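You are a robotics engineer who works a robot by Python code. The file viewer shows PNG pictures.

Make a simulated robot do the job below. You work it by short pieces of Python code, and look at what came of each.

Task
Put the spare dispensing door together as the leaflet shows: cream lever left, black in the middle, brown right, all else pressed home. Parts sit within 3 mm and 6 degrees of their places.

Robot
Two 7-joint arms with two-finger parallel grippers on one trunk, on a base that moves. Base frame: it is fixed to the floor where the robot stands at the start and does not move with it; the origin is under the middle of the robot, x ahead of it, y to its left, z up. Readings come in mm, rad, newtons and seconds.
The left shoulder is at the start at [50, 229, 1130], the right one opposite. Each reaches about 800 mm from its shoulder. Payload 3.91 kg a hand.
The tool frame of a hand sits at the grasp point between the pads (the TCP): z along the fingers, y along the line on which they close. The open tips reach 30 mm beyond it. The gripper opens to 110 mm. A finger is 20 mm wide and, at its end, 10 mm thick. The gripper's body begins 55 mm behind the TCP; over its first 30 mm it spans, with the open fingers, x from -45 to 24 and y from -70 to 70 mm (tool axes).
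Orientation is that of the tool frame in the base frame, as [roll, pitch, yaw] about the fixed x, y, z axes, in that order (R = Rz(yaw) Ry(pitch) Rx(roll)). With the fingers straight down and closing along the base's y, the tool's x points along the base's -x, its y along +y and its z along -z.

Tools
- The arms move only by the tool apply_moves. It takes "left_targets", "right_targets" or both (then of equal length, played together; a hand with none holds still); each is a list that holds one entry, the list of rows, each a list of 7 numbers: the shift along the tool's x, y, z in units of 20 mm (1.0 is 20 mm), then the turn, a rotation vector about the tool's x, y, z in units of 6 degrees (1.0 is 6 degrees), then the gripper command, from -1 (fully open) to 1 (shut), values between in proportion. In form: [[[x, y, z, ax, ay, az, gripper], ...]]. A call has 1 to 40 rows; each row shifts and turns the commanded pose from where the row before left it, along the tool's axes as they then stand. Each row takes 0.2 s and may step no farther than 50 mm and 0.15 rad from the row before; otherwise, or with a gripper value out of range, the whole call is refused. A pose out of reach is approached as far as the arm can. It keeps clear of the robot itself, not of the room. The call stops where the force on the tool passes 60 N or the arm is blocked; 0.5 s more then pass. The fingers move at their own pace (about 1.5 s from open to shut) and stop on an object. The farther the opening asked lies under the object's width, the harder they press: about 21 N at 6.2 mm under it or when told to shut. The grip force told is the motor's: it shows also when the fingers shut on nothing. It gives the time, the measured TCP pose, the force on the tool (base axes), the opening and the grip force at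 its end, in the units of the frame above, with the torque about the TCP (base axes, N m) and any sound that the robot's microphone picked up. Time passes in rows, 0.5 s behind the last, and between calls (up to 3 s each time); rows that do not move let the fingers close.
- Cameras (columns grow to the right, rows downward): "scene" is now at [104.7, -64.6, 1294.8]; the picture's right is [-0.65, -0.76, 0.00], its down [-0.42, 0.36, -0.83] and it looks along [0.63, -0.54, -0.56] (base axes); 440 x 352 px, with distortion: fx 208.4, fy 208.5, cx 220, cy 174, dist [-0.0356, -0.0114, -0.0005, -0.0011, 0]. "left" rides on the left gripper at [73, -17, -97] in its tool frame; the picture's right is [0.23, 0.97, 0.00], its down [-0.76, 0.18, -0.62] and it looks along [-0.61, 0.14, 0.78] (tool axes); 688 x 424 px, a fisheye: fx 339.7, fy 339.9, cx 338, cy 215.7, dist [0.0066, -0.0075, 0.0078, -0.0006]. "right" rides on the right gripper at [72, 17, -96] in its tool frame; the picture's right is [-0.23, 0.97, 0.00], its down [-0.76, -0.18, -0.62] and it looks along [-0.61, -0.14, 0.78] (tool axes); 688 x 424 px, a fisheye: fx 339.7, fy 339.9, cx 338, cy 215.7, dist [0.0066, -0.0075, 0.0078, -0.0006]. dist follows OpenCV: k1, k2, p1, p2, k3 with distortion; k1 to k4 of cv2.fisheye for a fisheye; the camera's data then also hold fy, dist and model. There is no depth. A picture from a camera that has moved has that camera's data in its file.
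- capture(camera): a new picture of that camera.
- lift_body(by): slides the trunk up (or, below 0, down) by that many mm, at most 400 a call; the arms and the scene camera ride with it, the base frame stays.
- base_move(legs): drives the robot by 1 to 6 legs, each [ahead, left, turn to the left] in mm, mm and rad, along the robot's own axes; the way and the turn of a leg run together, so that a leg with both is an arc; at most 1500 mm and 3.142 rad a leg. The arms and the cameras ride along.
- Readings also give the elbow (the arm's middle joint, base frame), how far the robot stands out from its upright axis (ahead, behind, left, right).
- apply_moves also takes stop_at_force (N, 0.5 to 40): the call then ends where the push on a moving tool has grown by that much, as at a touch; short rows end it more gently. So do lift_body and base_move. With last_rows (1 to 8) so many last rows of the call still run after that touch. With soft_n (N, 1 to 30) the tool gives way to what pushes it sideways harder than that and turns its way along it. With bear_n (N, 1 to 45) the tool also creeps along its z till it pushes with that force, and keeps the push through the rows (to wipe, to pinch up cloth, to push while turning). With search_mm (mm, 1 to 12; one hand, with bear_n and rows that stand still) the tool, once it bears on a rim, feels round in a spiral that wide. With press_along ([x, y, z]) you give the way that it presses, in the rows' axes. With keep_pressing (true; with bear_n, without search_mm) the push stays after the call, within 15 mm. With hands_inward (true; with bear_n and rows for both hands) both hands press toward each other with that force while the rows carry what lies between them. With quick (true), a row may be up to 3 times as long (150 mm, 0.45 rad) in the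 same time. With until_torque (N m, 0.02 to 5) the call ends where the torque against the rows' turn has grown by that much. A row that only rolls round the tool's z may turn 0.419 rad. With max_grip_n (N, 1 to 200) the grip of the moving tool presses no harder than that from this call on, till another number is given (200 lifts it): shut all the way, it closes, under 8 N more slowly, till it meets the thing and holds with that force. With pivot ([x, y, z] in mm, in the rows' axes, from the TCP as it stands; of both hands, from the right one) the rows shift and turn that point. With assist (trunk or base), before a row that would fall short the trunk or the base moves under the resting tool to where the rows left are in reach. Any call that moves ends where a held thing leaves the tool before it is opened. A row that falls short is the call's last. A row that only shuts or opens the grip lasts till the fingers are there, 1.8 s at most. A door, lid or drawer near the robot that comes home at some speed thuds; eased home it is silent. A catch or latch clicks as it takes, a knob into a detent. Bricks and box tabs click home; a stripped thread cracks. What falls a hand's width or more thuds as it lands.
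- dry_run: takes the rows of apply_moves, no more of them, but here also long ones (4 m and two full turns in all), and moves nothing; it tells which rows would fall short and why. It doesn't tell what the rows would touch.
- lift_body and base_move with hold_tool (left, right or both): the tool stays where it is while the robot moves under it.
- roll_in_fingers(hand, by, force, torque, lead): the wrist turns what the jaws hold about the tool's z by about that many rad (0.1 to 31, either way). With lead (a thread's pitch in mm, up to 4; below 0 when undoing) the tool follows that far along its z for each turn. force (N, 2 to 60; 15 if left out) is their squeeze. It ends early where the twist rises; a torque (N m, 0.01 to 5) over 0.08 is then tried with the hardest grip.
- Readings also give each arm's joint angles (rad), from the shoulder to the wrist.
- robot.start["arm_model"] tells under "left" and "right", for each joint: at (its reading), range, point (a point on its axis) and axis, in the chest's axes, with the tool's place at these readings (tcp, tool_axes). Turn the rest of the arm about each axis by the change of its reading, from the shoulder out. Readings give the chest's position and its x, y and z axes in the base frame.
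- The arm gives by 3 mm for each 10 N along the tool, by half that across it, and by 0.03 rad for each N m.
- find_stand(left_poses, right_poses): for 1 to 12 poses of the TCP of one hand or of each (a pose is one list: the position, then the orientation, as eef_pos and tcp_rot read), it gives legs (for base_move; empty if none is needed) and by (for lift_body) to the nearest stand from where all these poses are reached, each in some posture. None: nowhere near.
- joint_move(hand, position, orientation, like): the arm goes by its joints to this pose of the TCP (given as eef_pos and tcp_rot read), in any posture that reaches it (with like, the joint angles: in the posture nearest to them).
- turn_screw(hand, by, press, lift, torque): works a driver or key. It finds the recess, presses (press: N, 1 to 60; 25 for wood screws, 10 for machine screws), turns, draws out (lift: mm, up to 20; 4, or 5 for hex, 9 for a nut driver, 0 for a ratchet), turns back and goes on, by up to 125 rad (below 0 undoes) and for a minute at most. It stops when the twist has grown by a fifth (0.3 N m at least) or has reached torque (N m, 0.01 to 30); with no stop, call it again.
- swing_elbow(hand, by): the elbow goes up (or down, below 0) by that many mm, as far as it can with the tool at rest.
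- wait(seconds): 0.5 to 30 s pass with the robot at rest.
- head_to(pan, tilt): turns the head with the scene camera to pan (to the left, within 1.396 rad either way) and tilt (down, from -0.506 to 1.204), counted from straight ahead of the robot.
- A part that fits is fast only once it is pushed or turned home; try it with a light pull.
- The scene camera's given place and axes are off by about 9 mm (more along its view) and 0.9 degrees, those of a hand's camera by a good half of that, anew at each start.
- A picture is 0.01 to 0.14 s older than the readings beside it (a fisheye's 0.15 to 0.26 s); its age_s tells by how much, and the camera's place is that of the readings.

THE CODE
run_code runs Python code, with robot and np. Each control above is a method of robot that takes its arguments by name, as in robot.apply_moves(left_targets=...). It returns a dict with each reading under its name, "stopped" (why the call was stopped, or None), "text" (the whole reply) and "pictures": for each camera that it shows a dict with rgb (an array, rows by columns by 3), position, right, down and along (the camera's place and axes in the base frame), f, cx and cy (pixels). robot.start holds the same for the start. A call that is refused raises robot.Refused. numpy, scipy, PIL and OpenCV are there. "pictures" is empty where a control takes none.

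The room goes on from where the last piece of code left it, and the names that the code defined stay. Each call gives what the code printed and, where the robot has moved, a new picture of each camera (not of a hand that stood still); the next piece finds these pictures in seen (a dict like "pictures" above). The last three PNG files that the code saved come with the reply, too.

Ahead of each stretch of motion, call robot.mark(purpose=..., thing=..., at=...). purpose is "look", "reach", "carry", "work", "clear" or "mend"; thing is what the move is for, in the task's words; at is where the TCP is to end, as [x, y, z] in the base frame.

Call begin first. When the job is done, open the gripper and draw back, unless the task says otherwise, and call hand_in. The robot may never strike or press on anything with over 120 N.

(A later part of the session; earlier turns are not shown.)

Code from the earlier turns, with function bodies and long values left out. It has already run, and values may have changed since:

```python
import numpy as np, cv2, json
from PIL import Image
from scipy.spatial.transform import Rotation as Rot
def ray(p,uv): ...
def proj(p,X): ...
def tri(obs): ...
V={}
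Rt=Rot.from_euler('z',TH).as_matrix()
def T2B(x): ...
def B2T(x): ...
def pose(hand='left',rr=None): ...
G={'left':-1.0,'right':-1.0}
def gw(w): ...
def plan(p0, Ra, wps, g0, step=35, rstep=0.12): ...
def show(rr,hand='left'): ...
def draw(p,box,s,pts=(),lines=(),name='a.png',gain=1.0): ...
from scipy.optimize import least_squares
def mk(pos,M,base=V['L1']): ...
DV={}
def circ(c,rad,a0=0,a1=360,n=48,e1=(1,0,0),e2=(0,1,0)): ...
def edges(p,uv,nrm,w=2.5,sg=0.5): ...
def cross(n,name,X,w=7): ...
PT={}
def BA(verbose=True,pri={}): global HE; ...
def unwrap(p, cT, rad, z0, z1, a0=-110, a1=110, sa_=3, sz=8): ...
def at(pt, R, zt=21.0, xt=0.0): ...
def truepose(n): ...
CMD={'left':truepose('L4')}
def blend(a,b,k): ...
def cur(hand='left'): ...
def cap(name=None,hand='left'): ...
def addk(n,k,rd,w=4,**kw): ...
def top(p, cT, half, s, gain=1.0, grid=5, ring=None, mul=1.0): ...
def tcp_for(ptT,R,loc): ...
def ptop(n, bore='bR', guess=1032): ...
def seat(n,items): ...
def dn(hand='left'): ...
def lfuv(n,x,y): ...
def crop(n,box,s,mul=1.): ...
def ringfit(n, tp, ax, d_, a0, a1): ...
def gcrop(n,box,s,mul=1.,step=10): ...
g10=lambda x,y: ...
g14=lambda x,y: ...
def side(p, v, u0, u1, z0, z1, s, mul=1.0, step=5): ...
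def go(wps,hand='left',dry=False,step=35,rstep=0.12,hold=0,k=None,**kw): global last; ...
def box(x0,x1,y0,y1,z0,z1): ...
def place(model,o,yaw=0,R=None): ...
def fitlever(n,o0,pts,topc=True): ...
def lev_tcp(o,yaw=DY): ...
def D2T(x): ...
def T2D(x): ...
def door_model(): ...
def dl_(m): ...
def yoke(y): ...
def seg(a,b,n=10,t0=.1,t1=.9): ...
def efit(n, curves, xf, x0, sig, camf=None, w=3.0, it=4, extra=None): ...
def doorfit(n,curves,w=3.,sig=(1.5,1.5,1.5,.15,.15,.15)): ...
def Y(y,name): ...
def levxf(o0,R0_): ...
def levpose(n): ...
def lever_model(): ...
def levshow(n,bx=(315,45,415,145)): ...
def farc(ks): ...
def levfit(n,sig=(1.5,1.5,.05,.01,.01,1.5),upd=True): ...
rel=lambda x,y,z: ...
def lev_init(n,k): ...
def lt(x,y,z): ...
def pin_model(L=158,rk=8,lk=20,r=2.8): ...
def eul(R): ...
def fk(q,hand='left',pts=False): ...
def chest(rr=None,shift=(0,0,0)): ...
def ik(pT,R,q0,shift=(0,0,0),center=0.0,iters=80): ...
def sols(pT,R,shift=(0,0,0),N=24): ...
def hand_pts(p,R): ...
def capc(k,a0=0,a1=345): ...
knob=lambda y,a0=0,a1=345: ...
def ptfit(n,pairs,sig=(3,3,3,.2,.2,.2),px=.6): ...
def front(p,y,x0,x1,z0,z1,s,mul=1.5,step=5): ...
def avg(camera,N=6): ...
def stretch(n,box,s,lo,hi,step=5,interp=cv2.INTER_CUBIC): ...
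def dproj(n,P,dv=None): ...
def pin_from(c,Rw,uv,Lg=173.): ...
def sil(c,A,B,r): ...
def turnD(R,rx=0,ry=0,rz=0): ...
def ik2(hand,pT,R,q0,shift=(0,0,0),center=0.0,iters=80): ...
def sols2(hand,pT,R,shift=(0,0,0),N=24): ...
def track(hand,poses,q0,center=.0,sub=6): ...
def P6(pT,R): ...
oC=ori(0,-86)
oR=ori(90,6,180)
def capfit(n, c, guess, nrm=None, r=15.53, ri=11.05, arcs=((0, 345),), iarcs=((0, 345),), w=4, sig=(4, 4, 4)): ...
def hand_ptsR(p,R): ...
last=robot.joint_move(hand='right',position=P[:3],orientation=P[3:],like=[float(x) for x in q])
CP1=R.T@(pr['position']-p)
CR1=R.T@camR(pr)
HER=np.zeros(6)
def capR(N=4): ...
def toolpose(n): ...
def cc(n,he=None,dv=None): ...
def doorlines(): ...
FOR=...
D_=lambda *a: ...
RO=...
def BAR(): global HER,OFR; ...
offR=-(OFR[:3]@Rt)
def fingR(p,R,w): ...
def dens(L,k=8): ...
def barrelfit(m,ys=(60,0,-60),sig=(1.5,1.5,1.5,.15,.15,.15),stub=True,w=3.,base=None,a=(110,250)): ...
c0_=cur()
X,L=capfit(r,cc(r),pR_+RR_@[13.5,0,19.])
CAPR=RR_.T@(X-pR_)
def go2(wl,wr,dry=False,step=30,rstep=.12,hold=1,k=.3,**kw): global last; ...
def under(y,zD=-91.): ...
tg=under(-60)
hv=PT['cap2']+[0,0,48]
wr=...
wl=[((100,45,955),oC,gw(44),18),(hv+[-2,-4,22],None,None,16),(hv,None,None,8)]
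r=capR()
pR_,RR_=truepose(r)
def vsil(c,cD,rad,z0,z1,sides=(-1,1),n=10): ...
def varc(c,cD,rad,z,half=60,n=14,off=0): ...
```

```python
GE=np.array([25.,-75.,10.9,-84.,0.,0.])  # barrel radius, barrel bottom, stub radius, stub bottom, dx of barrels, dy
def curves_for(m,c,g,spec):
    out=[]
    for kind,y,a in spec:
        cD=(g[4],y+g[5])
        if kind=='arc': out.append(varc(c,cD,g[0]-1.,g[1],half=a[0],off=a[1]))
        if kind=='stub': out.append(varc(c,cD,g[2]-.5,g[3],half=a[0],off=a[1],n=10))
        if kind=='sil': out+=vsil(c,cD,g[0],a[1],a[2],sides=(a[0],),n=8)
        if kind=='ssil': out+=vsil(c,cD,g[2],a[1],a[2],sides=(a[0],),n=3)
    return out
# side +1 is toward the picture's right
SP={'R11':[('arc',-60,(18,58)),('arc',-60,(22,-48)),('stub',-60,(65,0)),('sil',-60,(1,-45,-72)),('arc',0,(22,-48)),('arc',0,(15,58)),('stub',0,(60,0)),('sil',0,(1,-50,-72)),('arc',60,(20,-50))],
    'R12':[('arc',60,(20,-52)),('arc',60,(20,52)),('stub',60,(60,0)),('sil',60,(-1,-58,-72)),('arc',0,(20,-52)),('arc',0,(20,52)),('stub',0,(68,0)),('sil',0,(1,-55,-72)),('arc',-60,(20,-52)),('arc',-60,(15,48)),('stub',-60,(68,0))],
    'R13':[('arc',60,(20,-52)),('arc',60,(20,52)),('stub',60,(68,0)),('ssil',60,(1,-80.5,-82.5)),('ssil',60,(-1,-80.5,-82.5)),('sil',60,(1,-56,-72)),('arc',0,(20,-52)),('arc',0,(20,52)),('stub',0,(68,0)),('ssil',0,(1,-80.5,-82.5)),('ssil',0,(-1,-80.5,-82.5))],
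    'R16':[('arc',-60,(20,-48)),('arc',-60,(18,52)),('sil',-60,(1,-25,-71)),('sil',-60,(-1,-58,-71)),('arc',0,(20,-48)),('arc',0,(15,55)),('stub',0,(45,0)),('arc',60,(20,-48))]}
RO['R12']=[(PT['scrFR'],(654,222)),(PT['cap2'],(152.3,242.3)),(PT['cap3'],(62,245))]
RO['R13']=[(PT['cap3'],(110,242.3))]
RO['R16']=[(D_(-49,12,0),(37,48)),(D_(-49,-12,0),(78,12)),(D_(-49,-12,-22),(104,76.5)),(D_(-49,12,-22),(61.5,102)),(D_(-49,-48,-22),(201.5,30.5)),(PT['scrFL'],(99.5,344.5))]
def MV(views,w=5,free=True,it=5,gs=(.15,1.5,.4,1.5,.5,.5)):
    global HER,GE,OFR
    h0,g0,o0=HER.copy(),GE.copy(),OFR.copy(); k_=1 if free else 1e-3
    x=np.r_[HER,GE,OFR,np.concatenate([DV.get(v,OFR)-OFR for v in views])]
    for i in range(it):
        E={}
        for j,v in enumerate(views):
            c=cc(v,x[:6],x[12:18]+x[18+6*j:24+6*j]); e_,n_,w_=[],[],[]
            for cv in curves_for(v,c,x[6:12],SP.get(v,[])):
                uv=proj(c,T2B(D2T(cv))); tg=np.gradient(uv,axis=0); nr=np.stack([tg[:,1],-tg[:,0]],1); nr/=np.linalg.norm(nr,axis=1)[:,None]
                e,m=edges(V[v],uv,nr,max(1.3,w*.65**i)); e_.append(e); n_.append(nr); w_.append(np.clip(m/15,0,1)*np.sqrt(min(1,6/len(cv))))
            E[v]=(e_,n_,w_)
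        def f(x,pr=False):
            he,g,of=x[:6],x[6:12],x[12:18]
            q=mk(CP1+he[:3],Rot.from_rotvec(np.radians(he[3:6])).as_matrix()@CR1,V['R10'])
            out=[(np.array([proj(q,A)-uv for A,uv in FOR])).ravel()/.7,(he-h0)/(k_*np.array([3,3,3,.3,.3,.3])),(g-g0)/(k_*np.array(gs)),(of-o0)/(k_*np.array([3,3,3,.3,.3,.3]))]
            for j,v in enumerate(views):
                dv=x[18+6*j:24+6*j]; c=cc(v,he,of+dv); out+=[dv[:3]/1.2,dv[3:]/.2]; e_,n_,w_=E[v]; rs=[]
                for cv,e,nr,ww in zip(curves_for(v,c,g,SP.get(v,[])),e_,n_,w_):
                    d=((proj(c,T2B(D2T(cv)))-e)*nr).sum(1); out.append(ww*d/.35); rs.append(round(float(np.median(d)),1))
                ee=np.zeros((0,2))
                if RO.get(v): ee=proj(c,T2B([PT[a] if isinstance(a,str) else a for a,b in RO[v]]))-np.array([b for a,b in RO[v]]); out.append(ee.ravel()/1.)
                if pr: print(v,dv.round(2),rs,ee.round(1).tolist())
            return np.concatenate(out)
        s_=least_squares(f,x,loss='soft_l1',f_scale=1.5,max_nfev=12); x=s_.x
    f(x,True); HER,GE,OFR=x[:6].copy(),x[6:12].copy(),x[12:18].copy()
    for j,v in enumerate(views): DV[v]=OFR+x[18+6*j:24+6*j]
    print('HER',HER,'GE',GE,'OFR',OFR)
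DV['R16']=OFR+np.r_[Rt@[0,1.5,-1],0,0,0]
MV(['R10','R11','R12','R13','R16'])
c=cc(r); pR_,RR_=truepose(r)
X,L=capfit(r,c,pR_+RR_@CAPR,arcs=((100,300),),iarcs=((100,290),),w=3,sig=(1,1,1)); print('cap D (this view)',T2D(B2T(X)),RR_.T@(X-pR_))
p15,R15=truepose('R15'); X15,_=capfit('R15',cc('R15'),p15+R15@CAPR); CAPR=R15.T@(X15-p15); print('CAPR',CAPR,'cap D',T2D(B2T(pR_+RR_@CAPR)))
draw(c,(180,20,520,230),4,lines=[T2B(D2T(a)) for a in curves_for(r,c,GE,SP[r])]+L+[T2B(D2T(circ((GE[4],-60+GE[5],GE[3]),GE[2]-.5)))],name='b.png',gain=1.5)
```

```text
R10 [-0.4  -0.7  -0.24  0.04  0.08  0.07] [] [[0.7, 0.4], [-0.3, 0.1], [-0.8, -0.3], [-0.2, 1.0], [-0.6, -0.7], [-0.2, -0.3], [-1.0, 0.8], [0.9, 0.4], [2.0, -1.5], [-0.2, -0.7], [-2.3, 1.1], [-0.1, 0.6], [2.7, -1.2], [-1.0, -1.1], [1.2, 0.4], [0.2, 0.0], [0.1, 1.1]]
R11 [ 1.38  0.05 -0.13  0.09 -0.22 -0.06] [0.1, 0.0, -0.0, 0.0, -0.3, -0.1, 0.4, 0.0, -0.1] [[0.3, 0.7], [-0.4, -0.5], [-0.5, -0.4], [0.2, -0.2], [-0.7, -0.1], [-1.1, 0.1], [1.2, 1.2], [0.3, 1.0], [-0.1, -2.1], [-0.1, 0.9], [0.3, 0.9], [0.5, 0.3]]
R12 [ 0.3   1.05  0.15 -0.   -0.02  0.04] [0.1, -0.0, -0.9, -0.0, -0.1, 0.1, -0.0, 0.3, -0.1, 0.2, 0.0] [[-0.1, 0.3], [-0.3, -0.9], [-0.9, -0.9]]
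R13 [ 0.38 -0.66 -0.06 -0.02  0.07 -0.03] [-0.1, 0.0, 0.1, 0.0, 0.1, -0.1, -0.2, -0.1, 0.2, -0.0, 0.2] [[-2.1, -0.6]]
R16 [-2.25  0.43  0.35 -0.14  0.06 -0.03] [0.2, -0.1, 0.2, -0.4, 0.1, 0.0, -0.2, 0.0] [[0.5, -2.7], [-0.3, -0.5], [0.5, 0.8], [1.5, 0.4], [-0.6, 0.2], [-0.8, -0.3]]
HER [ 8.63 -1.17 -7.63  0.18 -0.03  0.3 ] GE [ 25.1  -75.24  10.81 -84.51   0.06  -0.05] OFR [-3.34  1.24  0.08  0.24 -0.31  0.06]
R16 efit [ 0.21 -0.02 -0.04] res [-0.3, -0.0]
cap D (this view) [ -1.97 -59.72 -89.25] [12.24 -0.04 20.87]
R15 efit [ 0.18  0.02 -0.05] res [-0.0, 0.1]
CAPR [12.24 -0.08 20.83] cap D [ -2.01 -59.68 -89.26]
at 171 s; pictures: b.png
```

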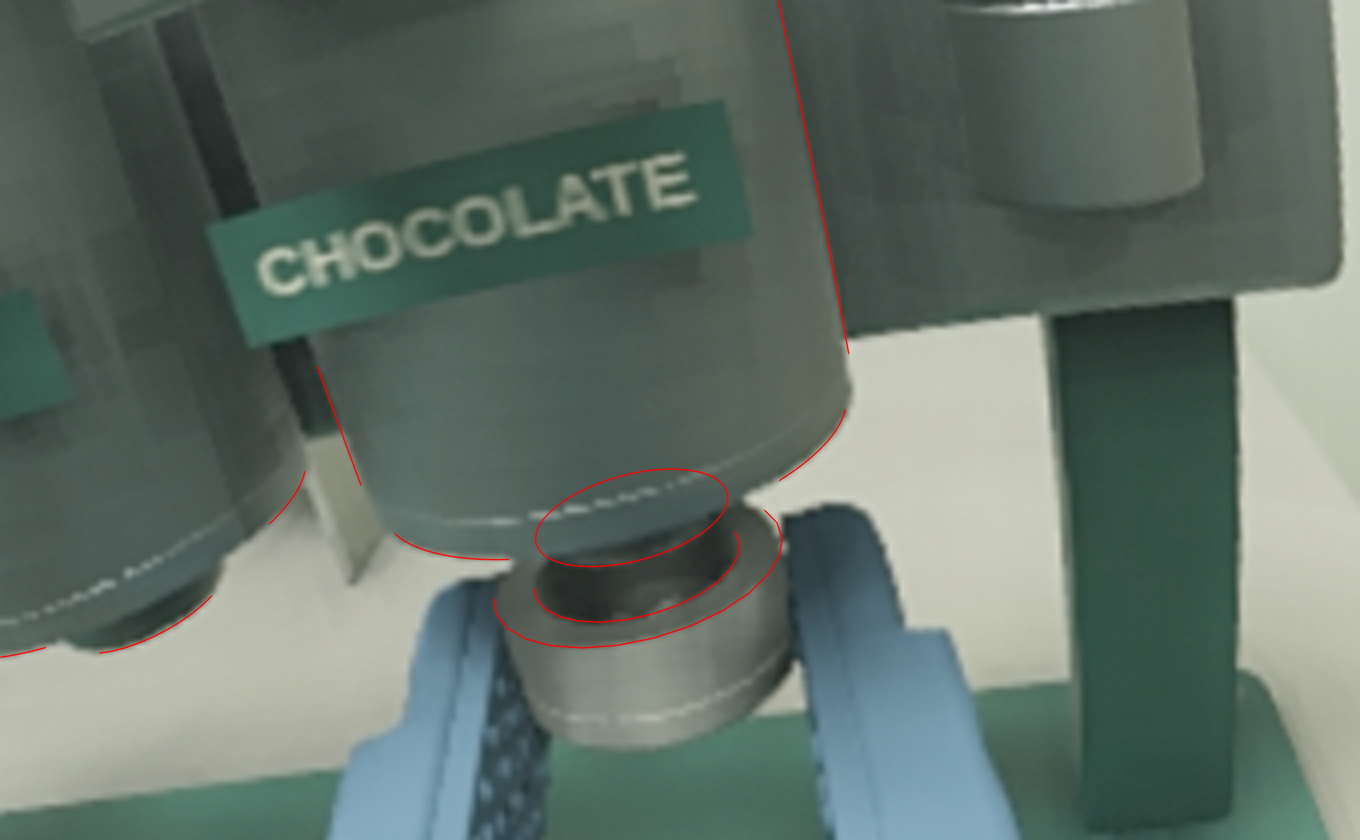

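```python
def capD(r,y,spec=None):
    SP[r]=spec or [('arc',y,(20,-48)),('arc',y,(18,52)),('sil',y,(1,-25,-71)),('sil',y,(-1,-58,-71))]+([('arc',y+60,(20,-48)),('arc',y+60,(15,55))] if y<60 else [])+([('arc',y+120,(20,-48))] if y<0 else [])+([('arc',y-60,(20,-50)),('arc',y-60,(15,52))] if y>-60 else [])
    x0=DV[r].copy()
    for it in range(2):
        cv=curves_for(r,cc(r),GE,SP[r])
        DV[r]=efit(r,cv,lambda x,A:T2B(D2T(A)),x0,(2,2,1.5,.1,.1,.1),camf=lambda x:cc(r,dv=x),w=4) if it==0 else efit(r,cv,lambda x,A:T2B(D2T(A)),DV[r],(2,2,1.5,.1,.1,.1),camf=lambda x:cc(r,dv=x),w=2)
    p,R=truepose(r); X=T2D(B2T(p+R@CAPR)); print('cap top in D, less the stub axis',X-[GE[4],y+GE[5],0]); return X-[GE[4],y+GE[5],0]
def viewcap(r,y):
    c=cc(r); p,R=truepose(r)
    draw(c,(200,30,480,230),5,lines=[T2B(D2T(a)) for a in curves_for(r,c,GE,SP[r])]+[circ(p+R@CAPR,15.53,110,290,e1=Rt[:,0],e2=Rt[:,1])],name='b.png',gain=1.5)
    Image.fromarray(gcrop(r,(250,90,430,230),6,1.7)).save('a.png')
c0_=cur('right')
robot.mark(purpose='work',thing='cap',at=T2B(rel(2,-.3,14)).tolist())
go([(rel(2.0,-.35,3.0),None,None,2.)],hand='right',k=0,hold=1)
r=capR(); DV[r]=DV['R16'].copy(); capD(r,-60); viewcap(r,-60)
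```

```text
t 171.5 stop: None | T [ 132.77 -225.27  898.7 ] z [0.994, 0.109, 0.005] y [0.109, -0.994, 0.001] | F(T) [-0.02  0.1   0.4 ] M [-0.03  0.01  0.02] w 29.9 gf 21.2
   > right joints allow a turn about the tool's z of: [2.443, -5.061]
   err [-1.35  0.06 -0.25] [-0.04 -0.23  0.19] q [0.01, 0.862, -0.6, 2.112, 2.217, 0.691, 1.616] 3 rows
R17 tool [ 133.28 -224.98  898.18] cmd [ 134.12 -225.32  898.95]
R17 efit [-3.31  0.63  0.5   0.14 -0.25 -0.05] res [0.3, -0.0, 0.3, -0.5, -0.2, -0.2, 0.1]
R17 efit [-3.32  0.65  0.5   0.14 -0.25 -0.08] res [0.3, 0.0, 0.3, -0.5, -0.2, -0.2, 0.0]
cap top in D, less the stub axis [  1.07  -0.04 -87.78]
at 172 s; pictures: scene, right, b.png, a.png
```

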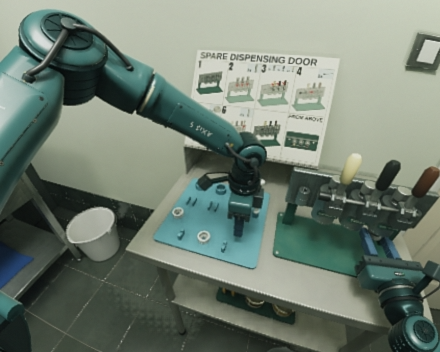

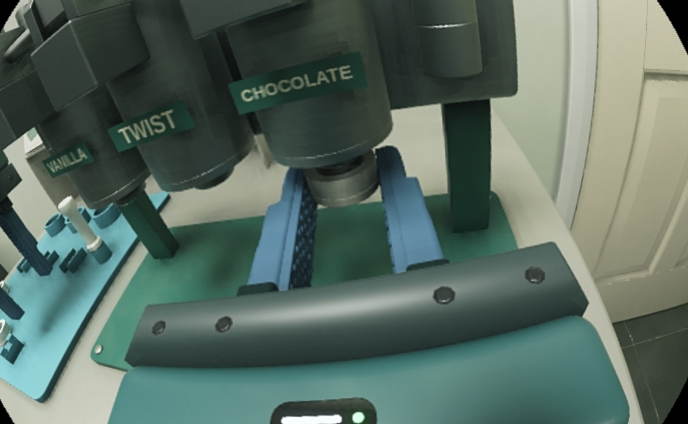

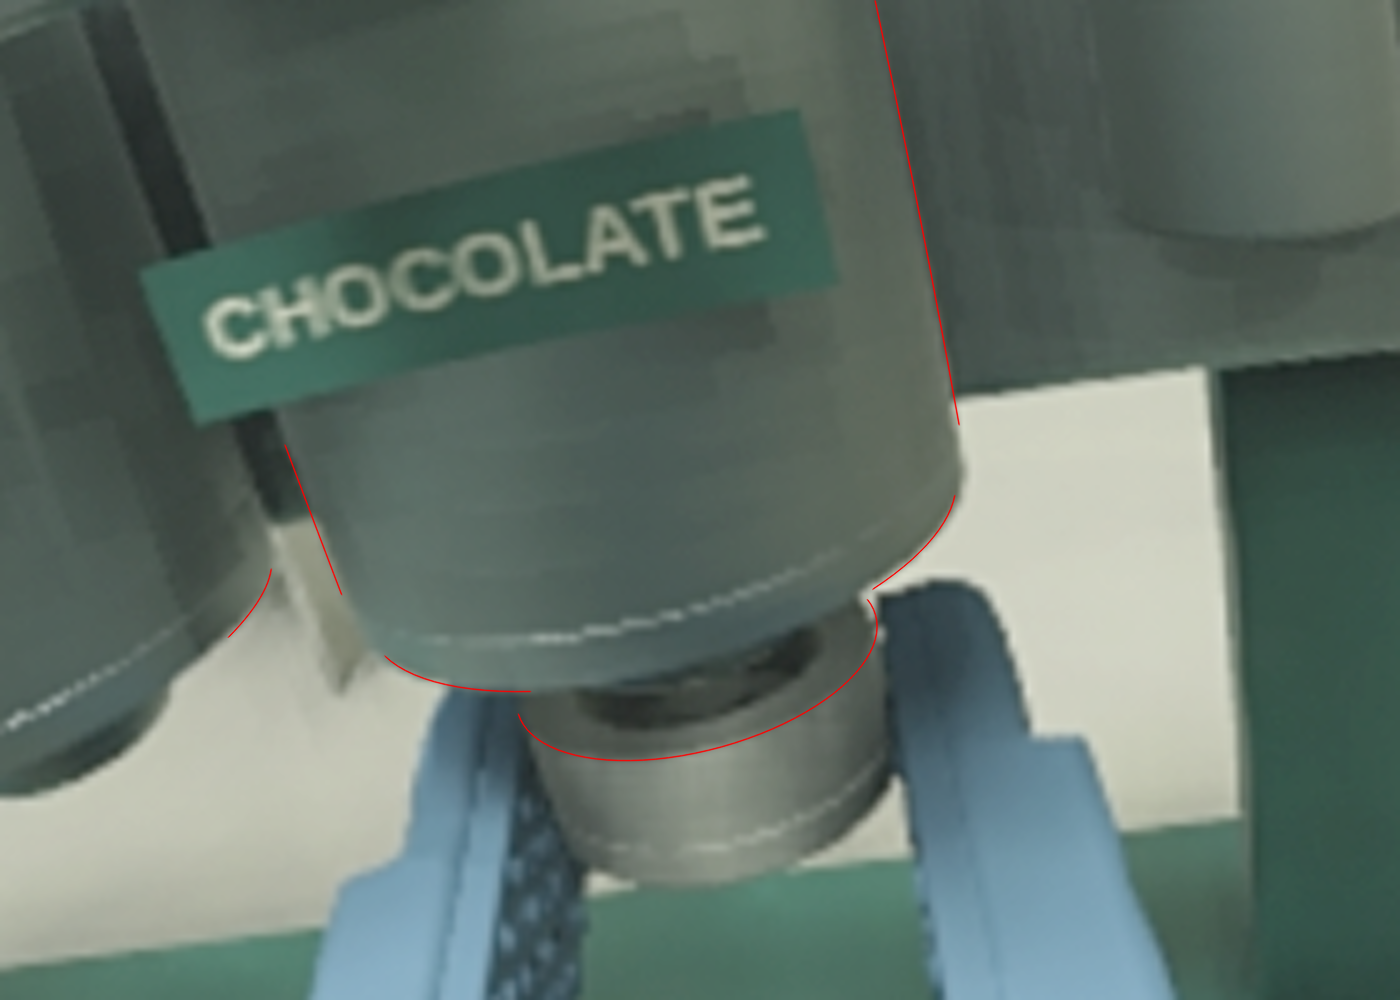

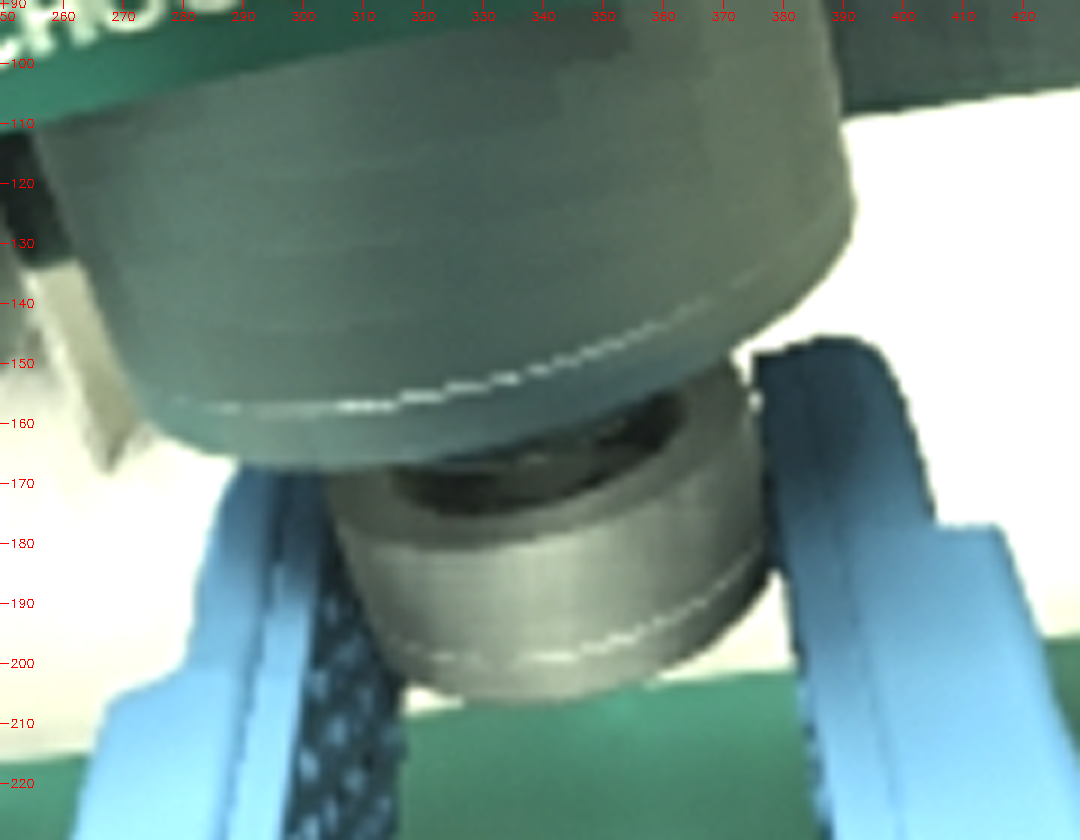

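```python
for a,b in (((231.5,76),(285,38.8)),((361,45),(364,21)),((367.5,78.5),(367.5,41)),((242.5,106.5),(290,58))):
    X,e=tri([(cc('R16'),a),(cc('R11'),b)]); print(T2D(B2T(X)),e)
for a in ((111,122),(187.5,92.5),(198.5,119),(122.5,144.5)):
    c=cc('R16'); o_=T2D(B2T(c['position'])); d_=T2D(B2T(c['position']+ray(c,a)))-o_; print(o_+d_*(-26-o_[0])/d_[0])
```

```text
[-25.92 -39.57 -39.41] [array([-0.1,  0.4]), array([ 0.1, -0.1])]
[-31.75 -81.8  -38.81] [array([0.4, 0.8]), array([-0.2, -0.3])]
[-23.23 -80.72 -50.82] [array([0.3, 0.2]), array([-0.2, -0. ])]
[-24.22 -38.58 -50.78] [array([-0.1,  0.1]), array([0.1, 0. ])]
[-26.    19.76 -39.51]
[-26.   -21.62 -39.9 ]
[-26.   -21.49 -50.29]
[-26.    19.82 -50.34]
at 172 s; pictures: none, as the robot has not moved
```

```python
GE=np.r_[GE[:6],-25.7,20.8,-39.6,-50.4]
_cf=curves_for
def curves_for(m,c,g,spec):
    out=[]
    for s in spec:
        if s[0]!='lab': out+=_cf(m,c,g,[s]); continue
        y=s[1]+g[5]; x,hw,z0,z1=g[6:10]
        C={'t':((x,y+hw,z0),(x,y-hw,z0)),'b':((x,y+hw,z1),(x,y-hw,z1)),'l':((x,y+hw,z0),(x,y+hw,z1)),'r':((x,y-hw,z0),(x,y-hw,z1))}
        out+=[seg(*C[k],n=14 if k in 'tb' else 7,t0=.06 if k in 'tb' else .15,t1=.94 if k in 'tb' else .85) for k in s[2]]
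    return out
def MV(views,w=3,free=True,it=4,gs=(.15,1.5,.4,1.5,.5,.5,1,1,1,1)):
    global HER,GE,OFR
    h0,g0,o0=HER.copy(),GE.copy(),OFR.copy(); k_=1 if free else 1e-3; A=6+len(GE); B=A+6
    x=np.r_[HER,GE,OFR,np.concatenate([DV.get(v,OFR)-OFR for v in views])]
    for i in range(it):
        E={}
        for j,v in enumerate(views):
            c=cc(v,x[:6],x[A:B]+x[B+6*j:B+6+6*j]); e_,n_,w_=[],[],[]
            for cv in curves_for(v,c,x[6:A],SP.get(v,[])):
                uv=proj(c,T2B(D2T(cv))); tg=np.gradient(uv,axis=0); nr=np.stack([tg[:,1],-tg[:,0]],1); nr/=np.linalg.norm(nr,axis=1)[:,None]
                e,m=edges(V[v],uv,nr,max(1.3,w*.65**i)); e_.append(e); n_.append(nr); w_.append(np.clip(m/10,0,1)*np.sqrt(min(1,6/len(cv))))
            E[v]=(e_,n_,w_)
        def f(x,pr=False):
            he,g,of=x[:6],x[6:A],x[A:B]; out=[]
            if free:
                q=mk(CP1+he[:3],Rot.from_rotvec(np.radians(he[3:6])).as_matrix()@CR1,V['R10']); out=[(np.array([proj(q,A_)-uv for A_,uv in FOR])).ravel()/.7]
            out+=[(he-h0)/(k_*np.array([3,3,3,.3,.3,.3])),(g-g0)/(k_*np.array(gs)),(of-o0)/(k_*np.array([3,3,3,.3,.3,.3]))]
            for j,v in enumerate(views):
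                dv=x[B+6*j:B+6+6*j]; c=cc(v,he,of+dv); out+=[dv[:3]/1.5,dv[3:]/.2]; e_,n_,w_=E[v]; rs=[]
                for cv,e,nr,ww in zip(curves_for(v,c,g,SP.get(v,[])),e_,n_,w_):
                    d=((proj(c,T2B(D2T(cv)))-e)*nr).sum(1); out.append(ww*d/.35); rs.append(round(float(np.median(d)),1))
                if RO.get(v): ee=proj(c,T2B([PT[a] if isinstance(a,str) else a for a,b in RO[v]]))-np.array([b for a,b in RO[v]]); out.append(ee.ravel()/1.)
                if pr: print(v,dv.round(2),rs)
            return np.concatenate(out)
        s_=least_squares(f,x,loss='soft_l1',f_scale=1.5,max_nfev=10); x=s_.x
    f(x,True); HER,GE,OFR=x[:6].copy(),x[6:A].copy(),x[A:B].copy()
    for j,v in enumerate(views): DV[v]=OFR+x[B+6*j:B+6+6*j]
    if free: print('HER',HER,'GE',GE,'OFR',OFR)
SP['R11']+=[('lab',y,'tblr') for y in (60,0,-60)]; SP['R12']+=[('lab',60,'tblr'),('lab',0,'tblr'),('lab',-60,'blr')]; SP['R13']+=[('lab',60,'b')]
SP['R16']+=[('lab',y,'tblr') for y in (60,0,-60)]; SP['R17']=list(SP['R16'])
MV(['R10','R11','R12','R13','R16','R17'])
p15,R15=truepose('R15'); X15,_=capfit('R15',cc('R15'),p15+R15@CAPR); CAPR=R15.T@(X15-p15); print('CAPR',CAPR)
for m in ('R16','R17'):
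    p,R=truepose(m); print(m,T2D(B2T(p+R@CAPR))-[GE[4],-60+GE[5],0])
draw(cc('R17'),(0,0,460,260),3,lines=[T2B(D2T(a)) for a in curves_for('R17',cc('R17'),GE,SP['R17'])],name='b.png',gain=1.5)
```

```text
R10 [-0.61 -0.69 -0.31  0.06  0.08  0.13] []
R11 [ 1.16  0.2   0.01  0.06 -0.15 -0.07] [-0.1, 0.0, -0.0, -0.0, -0.3, -0.1, 0.5, -0.1, -0.0, -0.0, 0.0, 0.0, -0.1, -0.0, 0.0, 0.1, -0.2, 0.1, 0.1, 0.1, -0.1]
R12 [ 0.52  1.3   0.11 -0.02  0.06 -0.06] [0.1, -0.0, -0.8, -0.0, -0.0, -0.0, 0.1, 0.4, -0.1, 0.1, 0.1, 0.0, -0.0, 0.1, -0.1, 0.0, 0.0, 0.1, 0.0, 0.0, -0.1, 0.0]
R13 [ 0.44 -0.63 -0.15 -0.    0.07 -0.01] [-0.1, -0.0, 0.2, 0.0, 0.1, -0.2, -0.2, -0.1, 0.2, -0.0, 0.2, -0.0]
R16 [-2.23  0.47  0.21 -0.09 -0.02  0.02] [0.3, 0.0, 0.1, -0.2, 0.1, 0.1, -0.2, -0.1, 0.1, 0.0, 0.1, 0.0, -0.0, 0.1, -0.1, -0.2, -0.1, -0.1, -0.0, 0.2]
R17 [ 0.23 -0.54  0.14 -0.02 -0.07 -0.02] [0.5, 0.2, 0.3, -0.5, -0.1, -0.0, -0.2, 0.0, 0.1, -0.0, -0.0, 0.1, -0.1, 0.0, -0.0, -0.1, -0.1, -0.1, -0.0, 0.2]
HER [ 8.77 -1.25 -7.55  0.15 -0.09  0.29] GE [ 25.04 -75.2   10.79 -84.4   -0.01  -0.07 -25.37  21.02 -39.42 -50.41] OFR [-3.28  1.21  0.17  0.21 -0.37  0.  ]
R15 efit [ 0.09  0.02 -0.03] res [-0.0, 0.1]
CAPR [12.2  -0.1  20.92]
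R16 [ -1.86   0.44 -89.29]
R17 [  1.45   0.09 -87.93]
at 172 s; pictures: b.png
```

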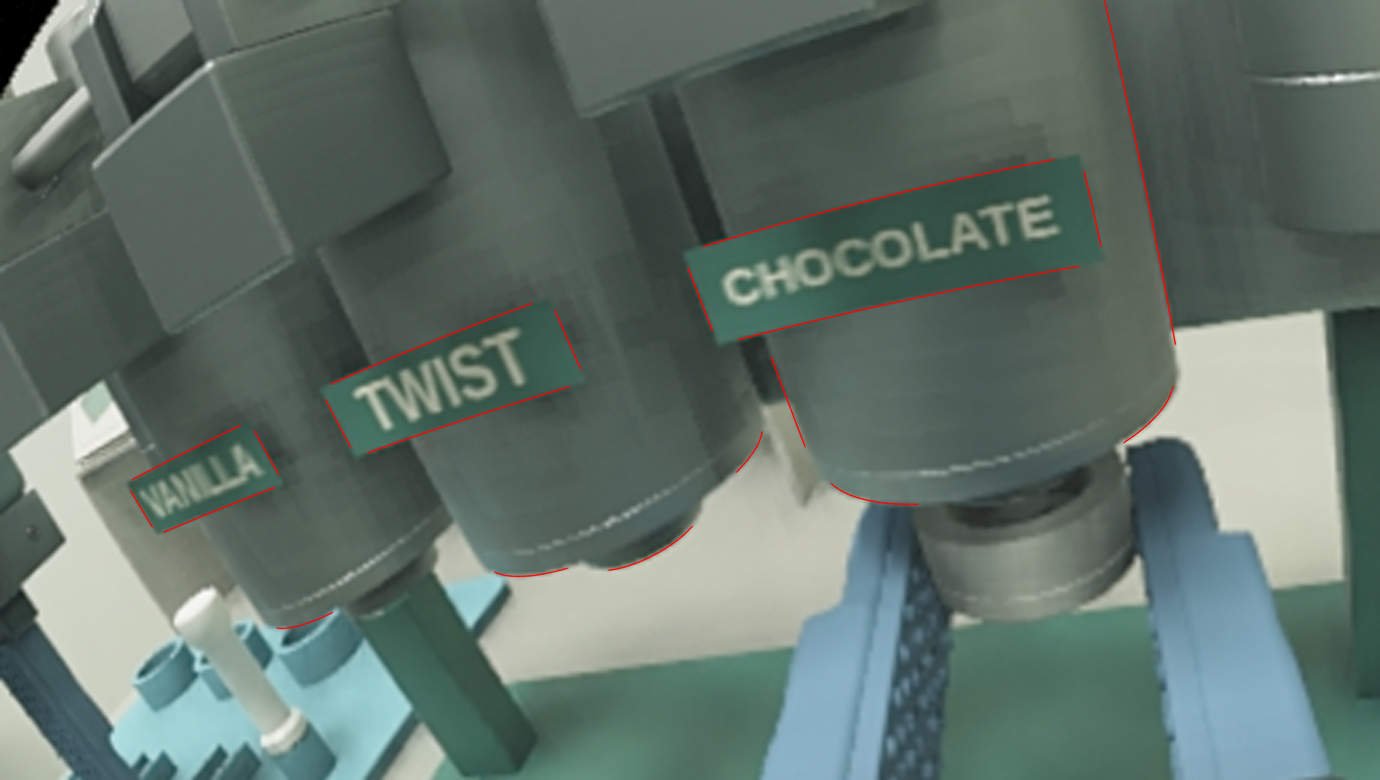

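```python
def capD(r,y,like=None):
    SP[r]=[('arc',y,(20,-48)),('arc',y,(18,52)),('sil',y,(1,-25,-71)),('sil',y,(-1,-58,-71)),('lab',y,'tblr')]
    for yy in (60,0,-60):
        if yy>y: SP[r]+=[('arc',yy,(20,-48)),('lab',yy,'tblr')]
        if yy<y: SP[r]+=[('arc',yy,(20,-50)),('arc',yy,(15,52)),('lab',yy,'tblr' if yy==y-60 else 'bl')]
    DV[r]=(DV[like] if like else OFR).copy(); MV([r],free=False,w=5,it=5)
    p,R=truepose(r); X=T2D(B2T(p+R@CAPR))-[GE[4],y+GE[5],0]; print('cap top in D, less the stub axis',X); return X
c0_=cur('right')
go([(rel(-.9,0,1.6),None,None,1.),(rel(-.9,0,11),None,None,.7)],hand='right',k=0,stop_at_force=4)
r=capR(); capD(r,-60,'R17'); viewcap(r,-60)
```

```text
t 173.5 stop: stopped in row 7 (right hand): the force on the tool changed by as much as was asked; the commanded pose now lies on the row's line, as far along as the tool got | T [ 133.42 -225.46  903.4 ] z [0.994, 0.105, 0.001] y [0.105, -0.994, 0.0] | F(T) [ 0.2   0.04 -0.7 ] M [ 0.    0.05 -0.03] w 29.9 gf 20.7
   > right joints allow a turn about the tool's z of: [2.443, -5.061]
   > stopped in row 7 (right hand): the force on the tool changed by as much as was asked; the commanded pose now lies on the row's line, as far along as the tool got
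   err [ 0.2  -0.14 -6.55] [-0.04  0.   -0.04] q [0.017, 0.867, -0.602, 2.122, 2.241, 0.696, 1.599] 16 rows
R18 tool [ 133.86 -225.34  902.92] cmd [ 133.42 -225.46  903.4 ]
R18 [ 0.71 -0.2  -0.6  -0.15 -0.47  0.12] [0.3, 0.3, 0.3, -0.6, 0.0, -0.1, 0.0, 0.2, -0.2, 0.2, -0.0, -0.0, 0.1, -0.4, -0.0, 0.1, -0.0, 0.1]
cap top in D, less the stub axis [  2.38   0.17 -83.84]
at 174 s; pictures: scene, right, b.png, a.png
```

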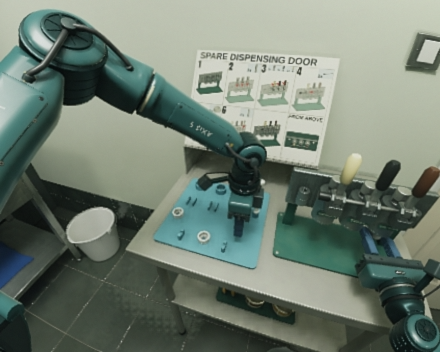

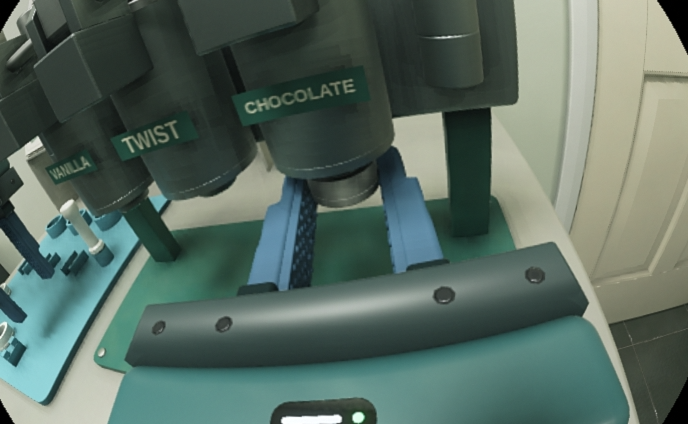

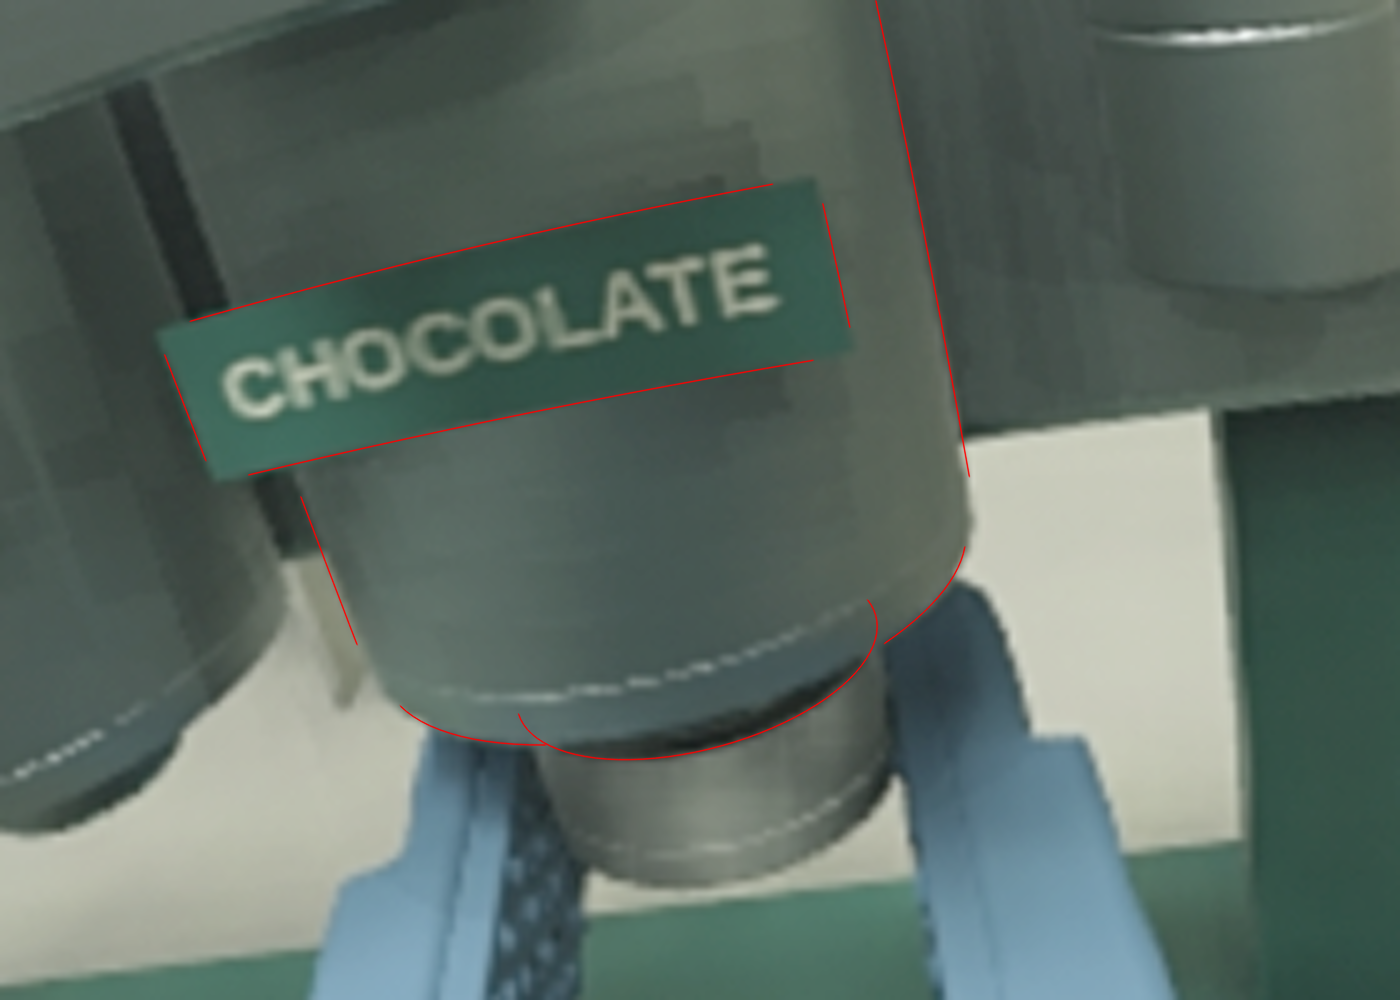

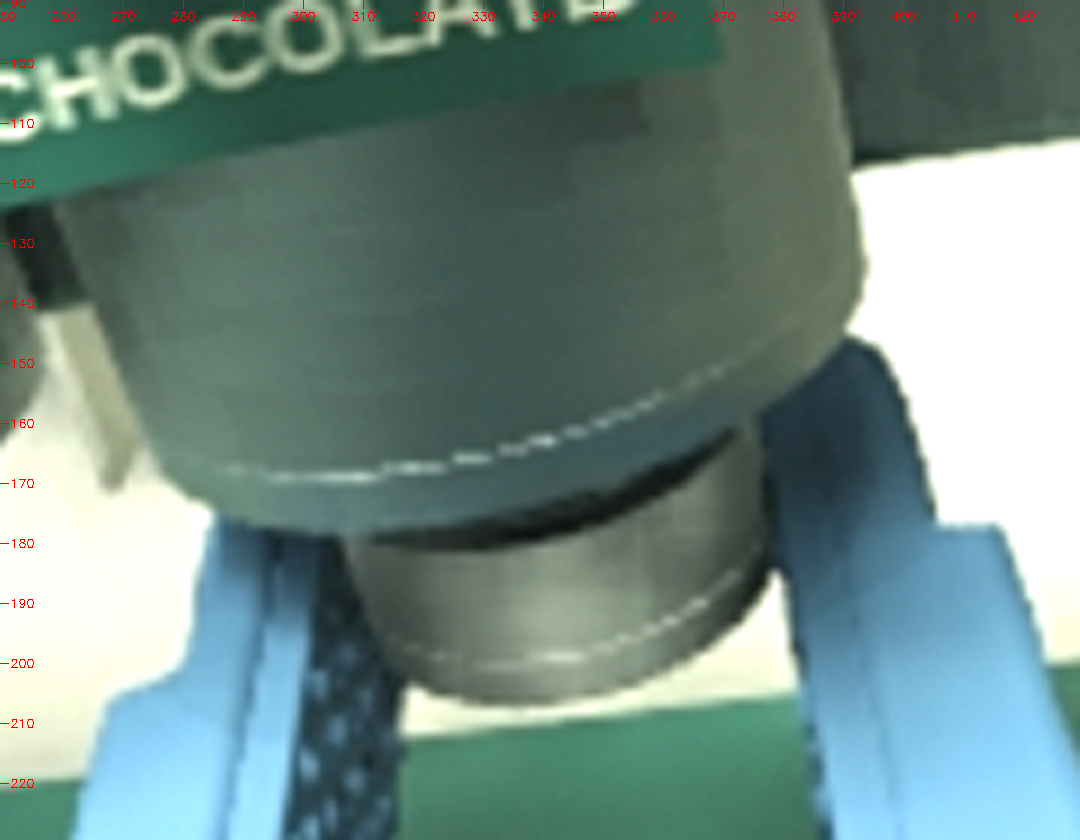

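```python
c0_=cur('right'); up=(CMD['right'][1].T@np.array([0,0,1.])).tolist()
go([(rel(-2.6,-.1,0),None,None,.3)],hand='right',k=0,hold=3,bear_n=5,press_along=up)
r=capR(); capD(r,-60,'R18'); viewcap(r,-60)
```

```text
t 176.1 stop: None | T [ 132.27 -224.75  904.6 ] z [0.994, 0.107, -0.003] y [0.107, -0.994, 0.0] | F(T) [ 3.39 -0.2  -3.1 ] M [ 0.03  0.14 -0.02] w 30.0 gf 21.0
   > right joints allow a turn about the tool's z of: [2.443, -5.061]
   err [1.46 0.79 1.2 ] [-0.06  0.2   0.07] q [0.016, 0.876, -0.6, 2.138, 2.26, 0.709, 1.585] 12 rows
R19 tool [ 132.17 -225.06  904.39] cmd [ 132.27 -224.75  904.6 ]
R19 [ 0.35 -0.46 -0.04 -0.11 -0.52  0.07] [0.3, 0.4, 0.5, -0.5, -0.0, -0.1, 0.1, 0.0, -0.2, 0.2, -0.0, 0.1, 0.1, -0.3, -0.0, -0.0, -0.0, 0.0]
cap top in D, less the stub axis [  0.44   0.08 -81.89]
at 176 s; pictures: scene, right, b.png, a.png
```

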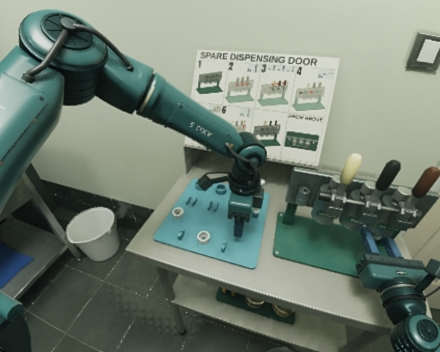

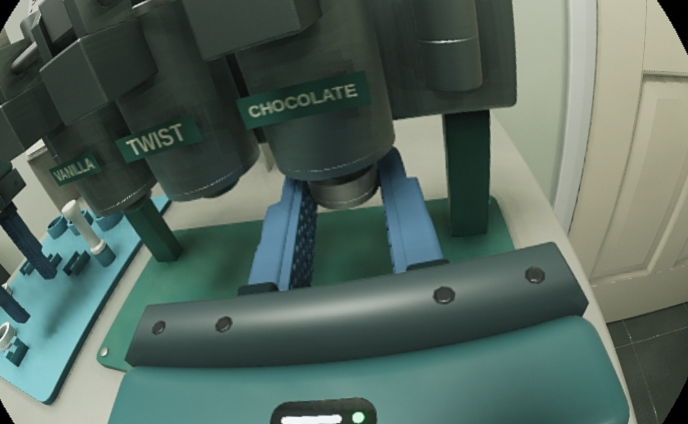

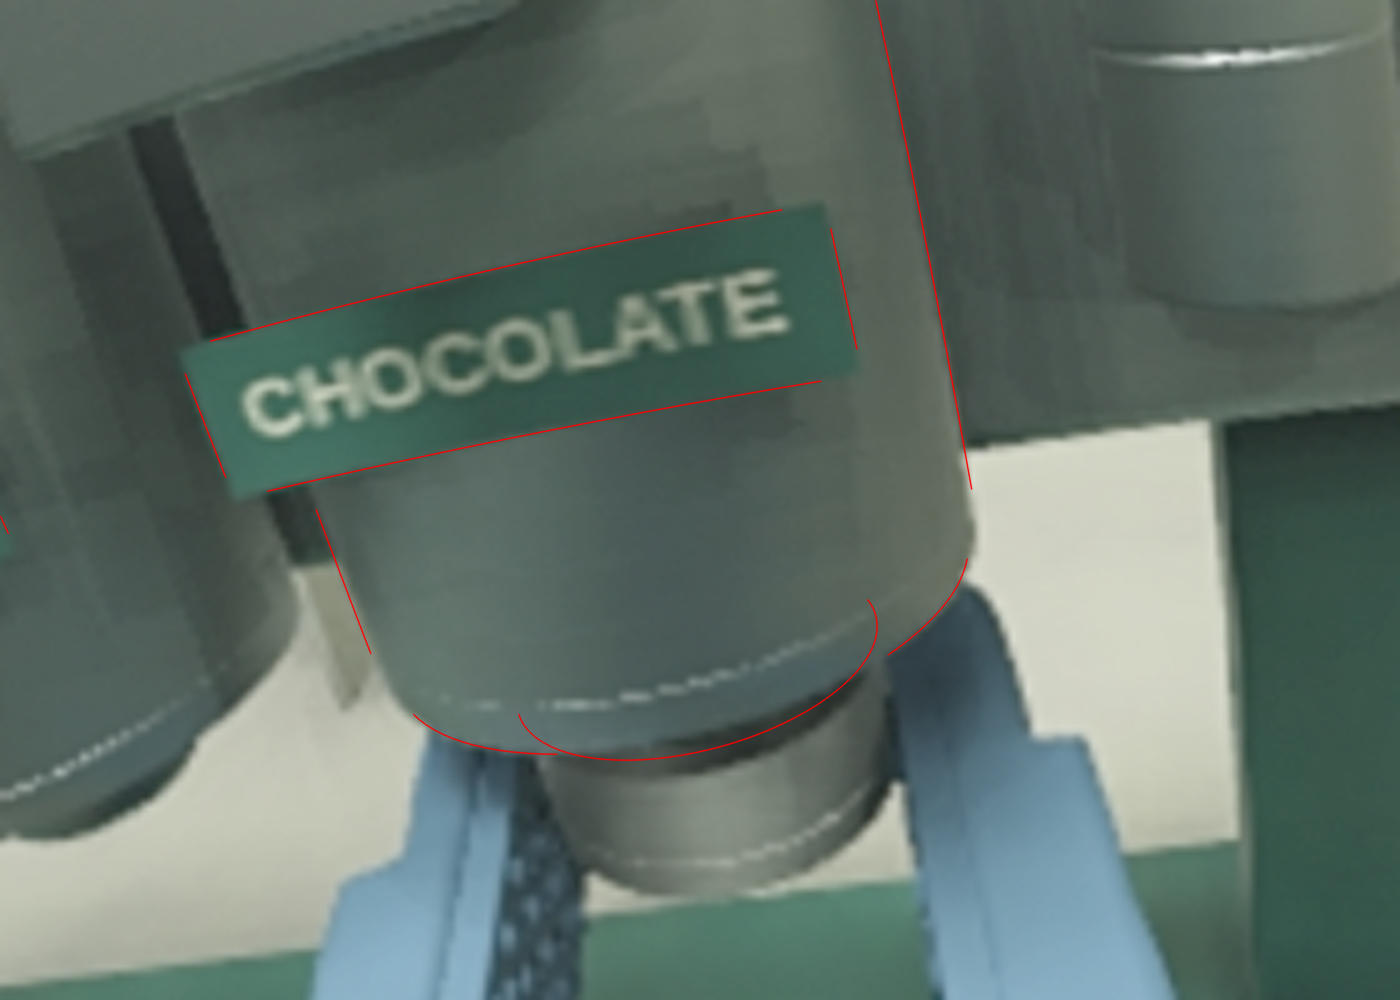

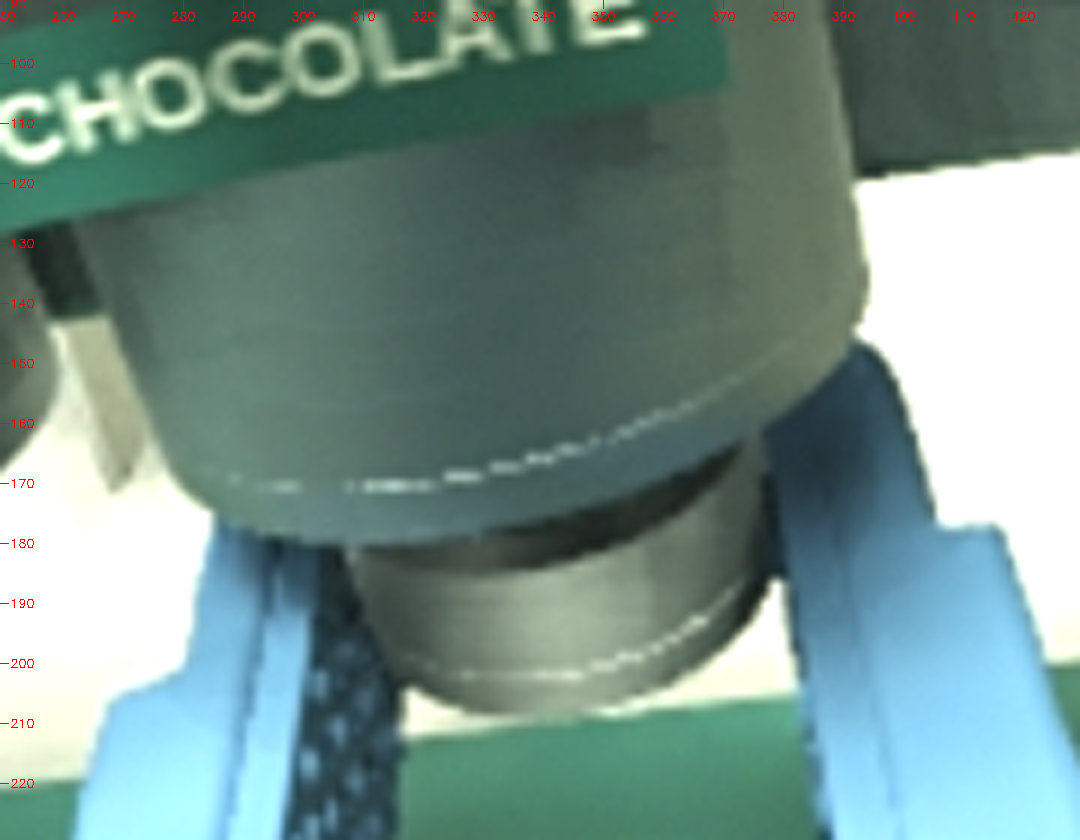

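```python
def capmodel(c,p,R,loc,tilt,hb=13.3,top=(125,235),bot=(120,240)):
    # curves (base frame) of the held cap: tilt in deg, positive = near rim down
    Rc=R@Rot.from_rotvec([0,-np.radians(tilt),0]).as_matrix(); C=p+R@loc; up_=Rc[:,0]; fw=Rc[:,2]; lf=-Rc[:,1]
    o=c['position']-C; a=np.degrees(np.arctan2(o@lf,o@fw))%360
    out=[circ(C,15.5,a-180+top[0],a-180+top[1],16,e1=fw,e2=lf),circ(C-hb*up_,15.1,a-180+bot[0],a-180+bot[1],16,e1=fw,e2=lf),circ(C-10.7*up_,15.5,a-50,a+50,12,e1=fw,e2=lf)]
    d=np.hypot(o@fw,o@lf); b=np.degrees(np.arccos(15.5/d))
    for s in (-1,1):
        e=15.5*(np.cos(np.radians(a+s*b))*fw+np.sin(np.radians(a+s*b))*lf); out.append(seg(C+e-2*up_,C+e-10*up_,5,0,1))
    return out
def tiltfit(r,x0=(0,0,0,0),hb=13.3,use=(0,1,3,4),sig=(1,.3,.7,5),w=3):
    c=cc(r); p,R=truepose(r); x=np.array(x0,float)
    for i in range(4):
        E=[]
        for j,cv in enumerate(capmodel(c,p,R,CAPR+x[:3],x[3],hb)):
            uv=proj(c,cv); tg=np.gradient(uv,axis=0); nr=np.stack([tg[:,1],-tg[:,0]],1); nr/=np.linalg.norm(nr,axis=1)[:,None]
            E.append(edges(V[r],uv,nr,max(1.3,w*.7**i))+(nr,))
        f=lambda x:np.concatenate([((proj(c,cv)-e)*nr).sum(1)*np.clip(m/10,0,1)/.35*(j in use) for j,(cv,(e,m,nr)) in enumerate(zip(capmodel(c,p,R,CAPR+x[:3],x[3],hb),E))]+[x/np.array(sig)])
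        s_=least_squares(f,x,loss='soft_l1'); x=s_.x
    print(r,'shift in tool',x[:3],'tilt',round(x[3],1),'centre D',T2D(B2T(p+R@(CAPR+x[:3]))),'cost',round(s_.cost,1))
    return x,draw(c,(290,140,400,220),8,lines=capmodel(c,p,R,CAPR+x[:3],x[3],hb),name=None,gain=1.8)
for hb in (12.5,13,13.5,14,14.5): tiltfit('R17',hb=hb,sig=(.05,.05,.05,.1))
ims=[tiltfit(m,x0,hb=13.6)[1] for m,x0 in (('R17',(0,0,0,0)),('R19',(0,0,0,5)))]
Image.fromarray(np.vstack(ims)).save('a.png')
```

```text
R17 shift in tool [0.01 0.05 0.  ] tilt 0.4 centre D [  1.45 -60.04 -87.93] cost 32.4
R17 shift in tool [0.17 0.03 0.05] tilt 0.1 centre D [  1.5  -60.01 -87.76] cost 24.2
R17 shift in tool [ 0.23 -0.    0.2 ] tilt -0.0 centre D [  1.64 -59.96 -87.7 ] cost 39.7
R17 shift in tool [ 0.2  -0.02  0.31] tilt -0.1 centre D [  1.75 -59.93 -87.73] cost 50.0
R17 shift in tool [ 0.15 -0.06  0.33] tilt -0.1 centre D [  1.76 -59.89 -87.78] cost 45.3
R17 shift in tool [-0.29 -0.24  1.34] tilt -1.1 centre D [  2.75 -59.59 -88.21] cost 25.3
R19 shift in tool [-1.28  0.14  0.6 ] tilt 8.9 centre D [  1.05 -60.05 -83.16] cost 43.9
at 176 s; pictures: a.png
```

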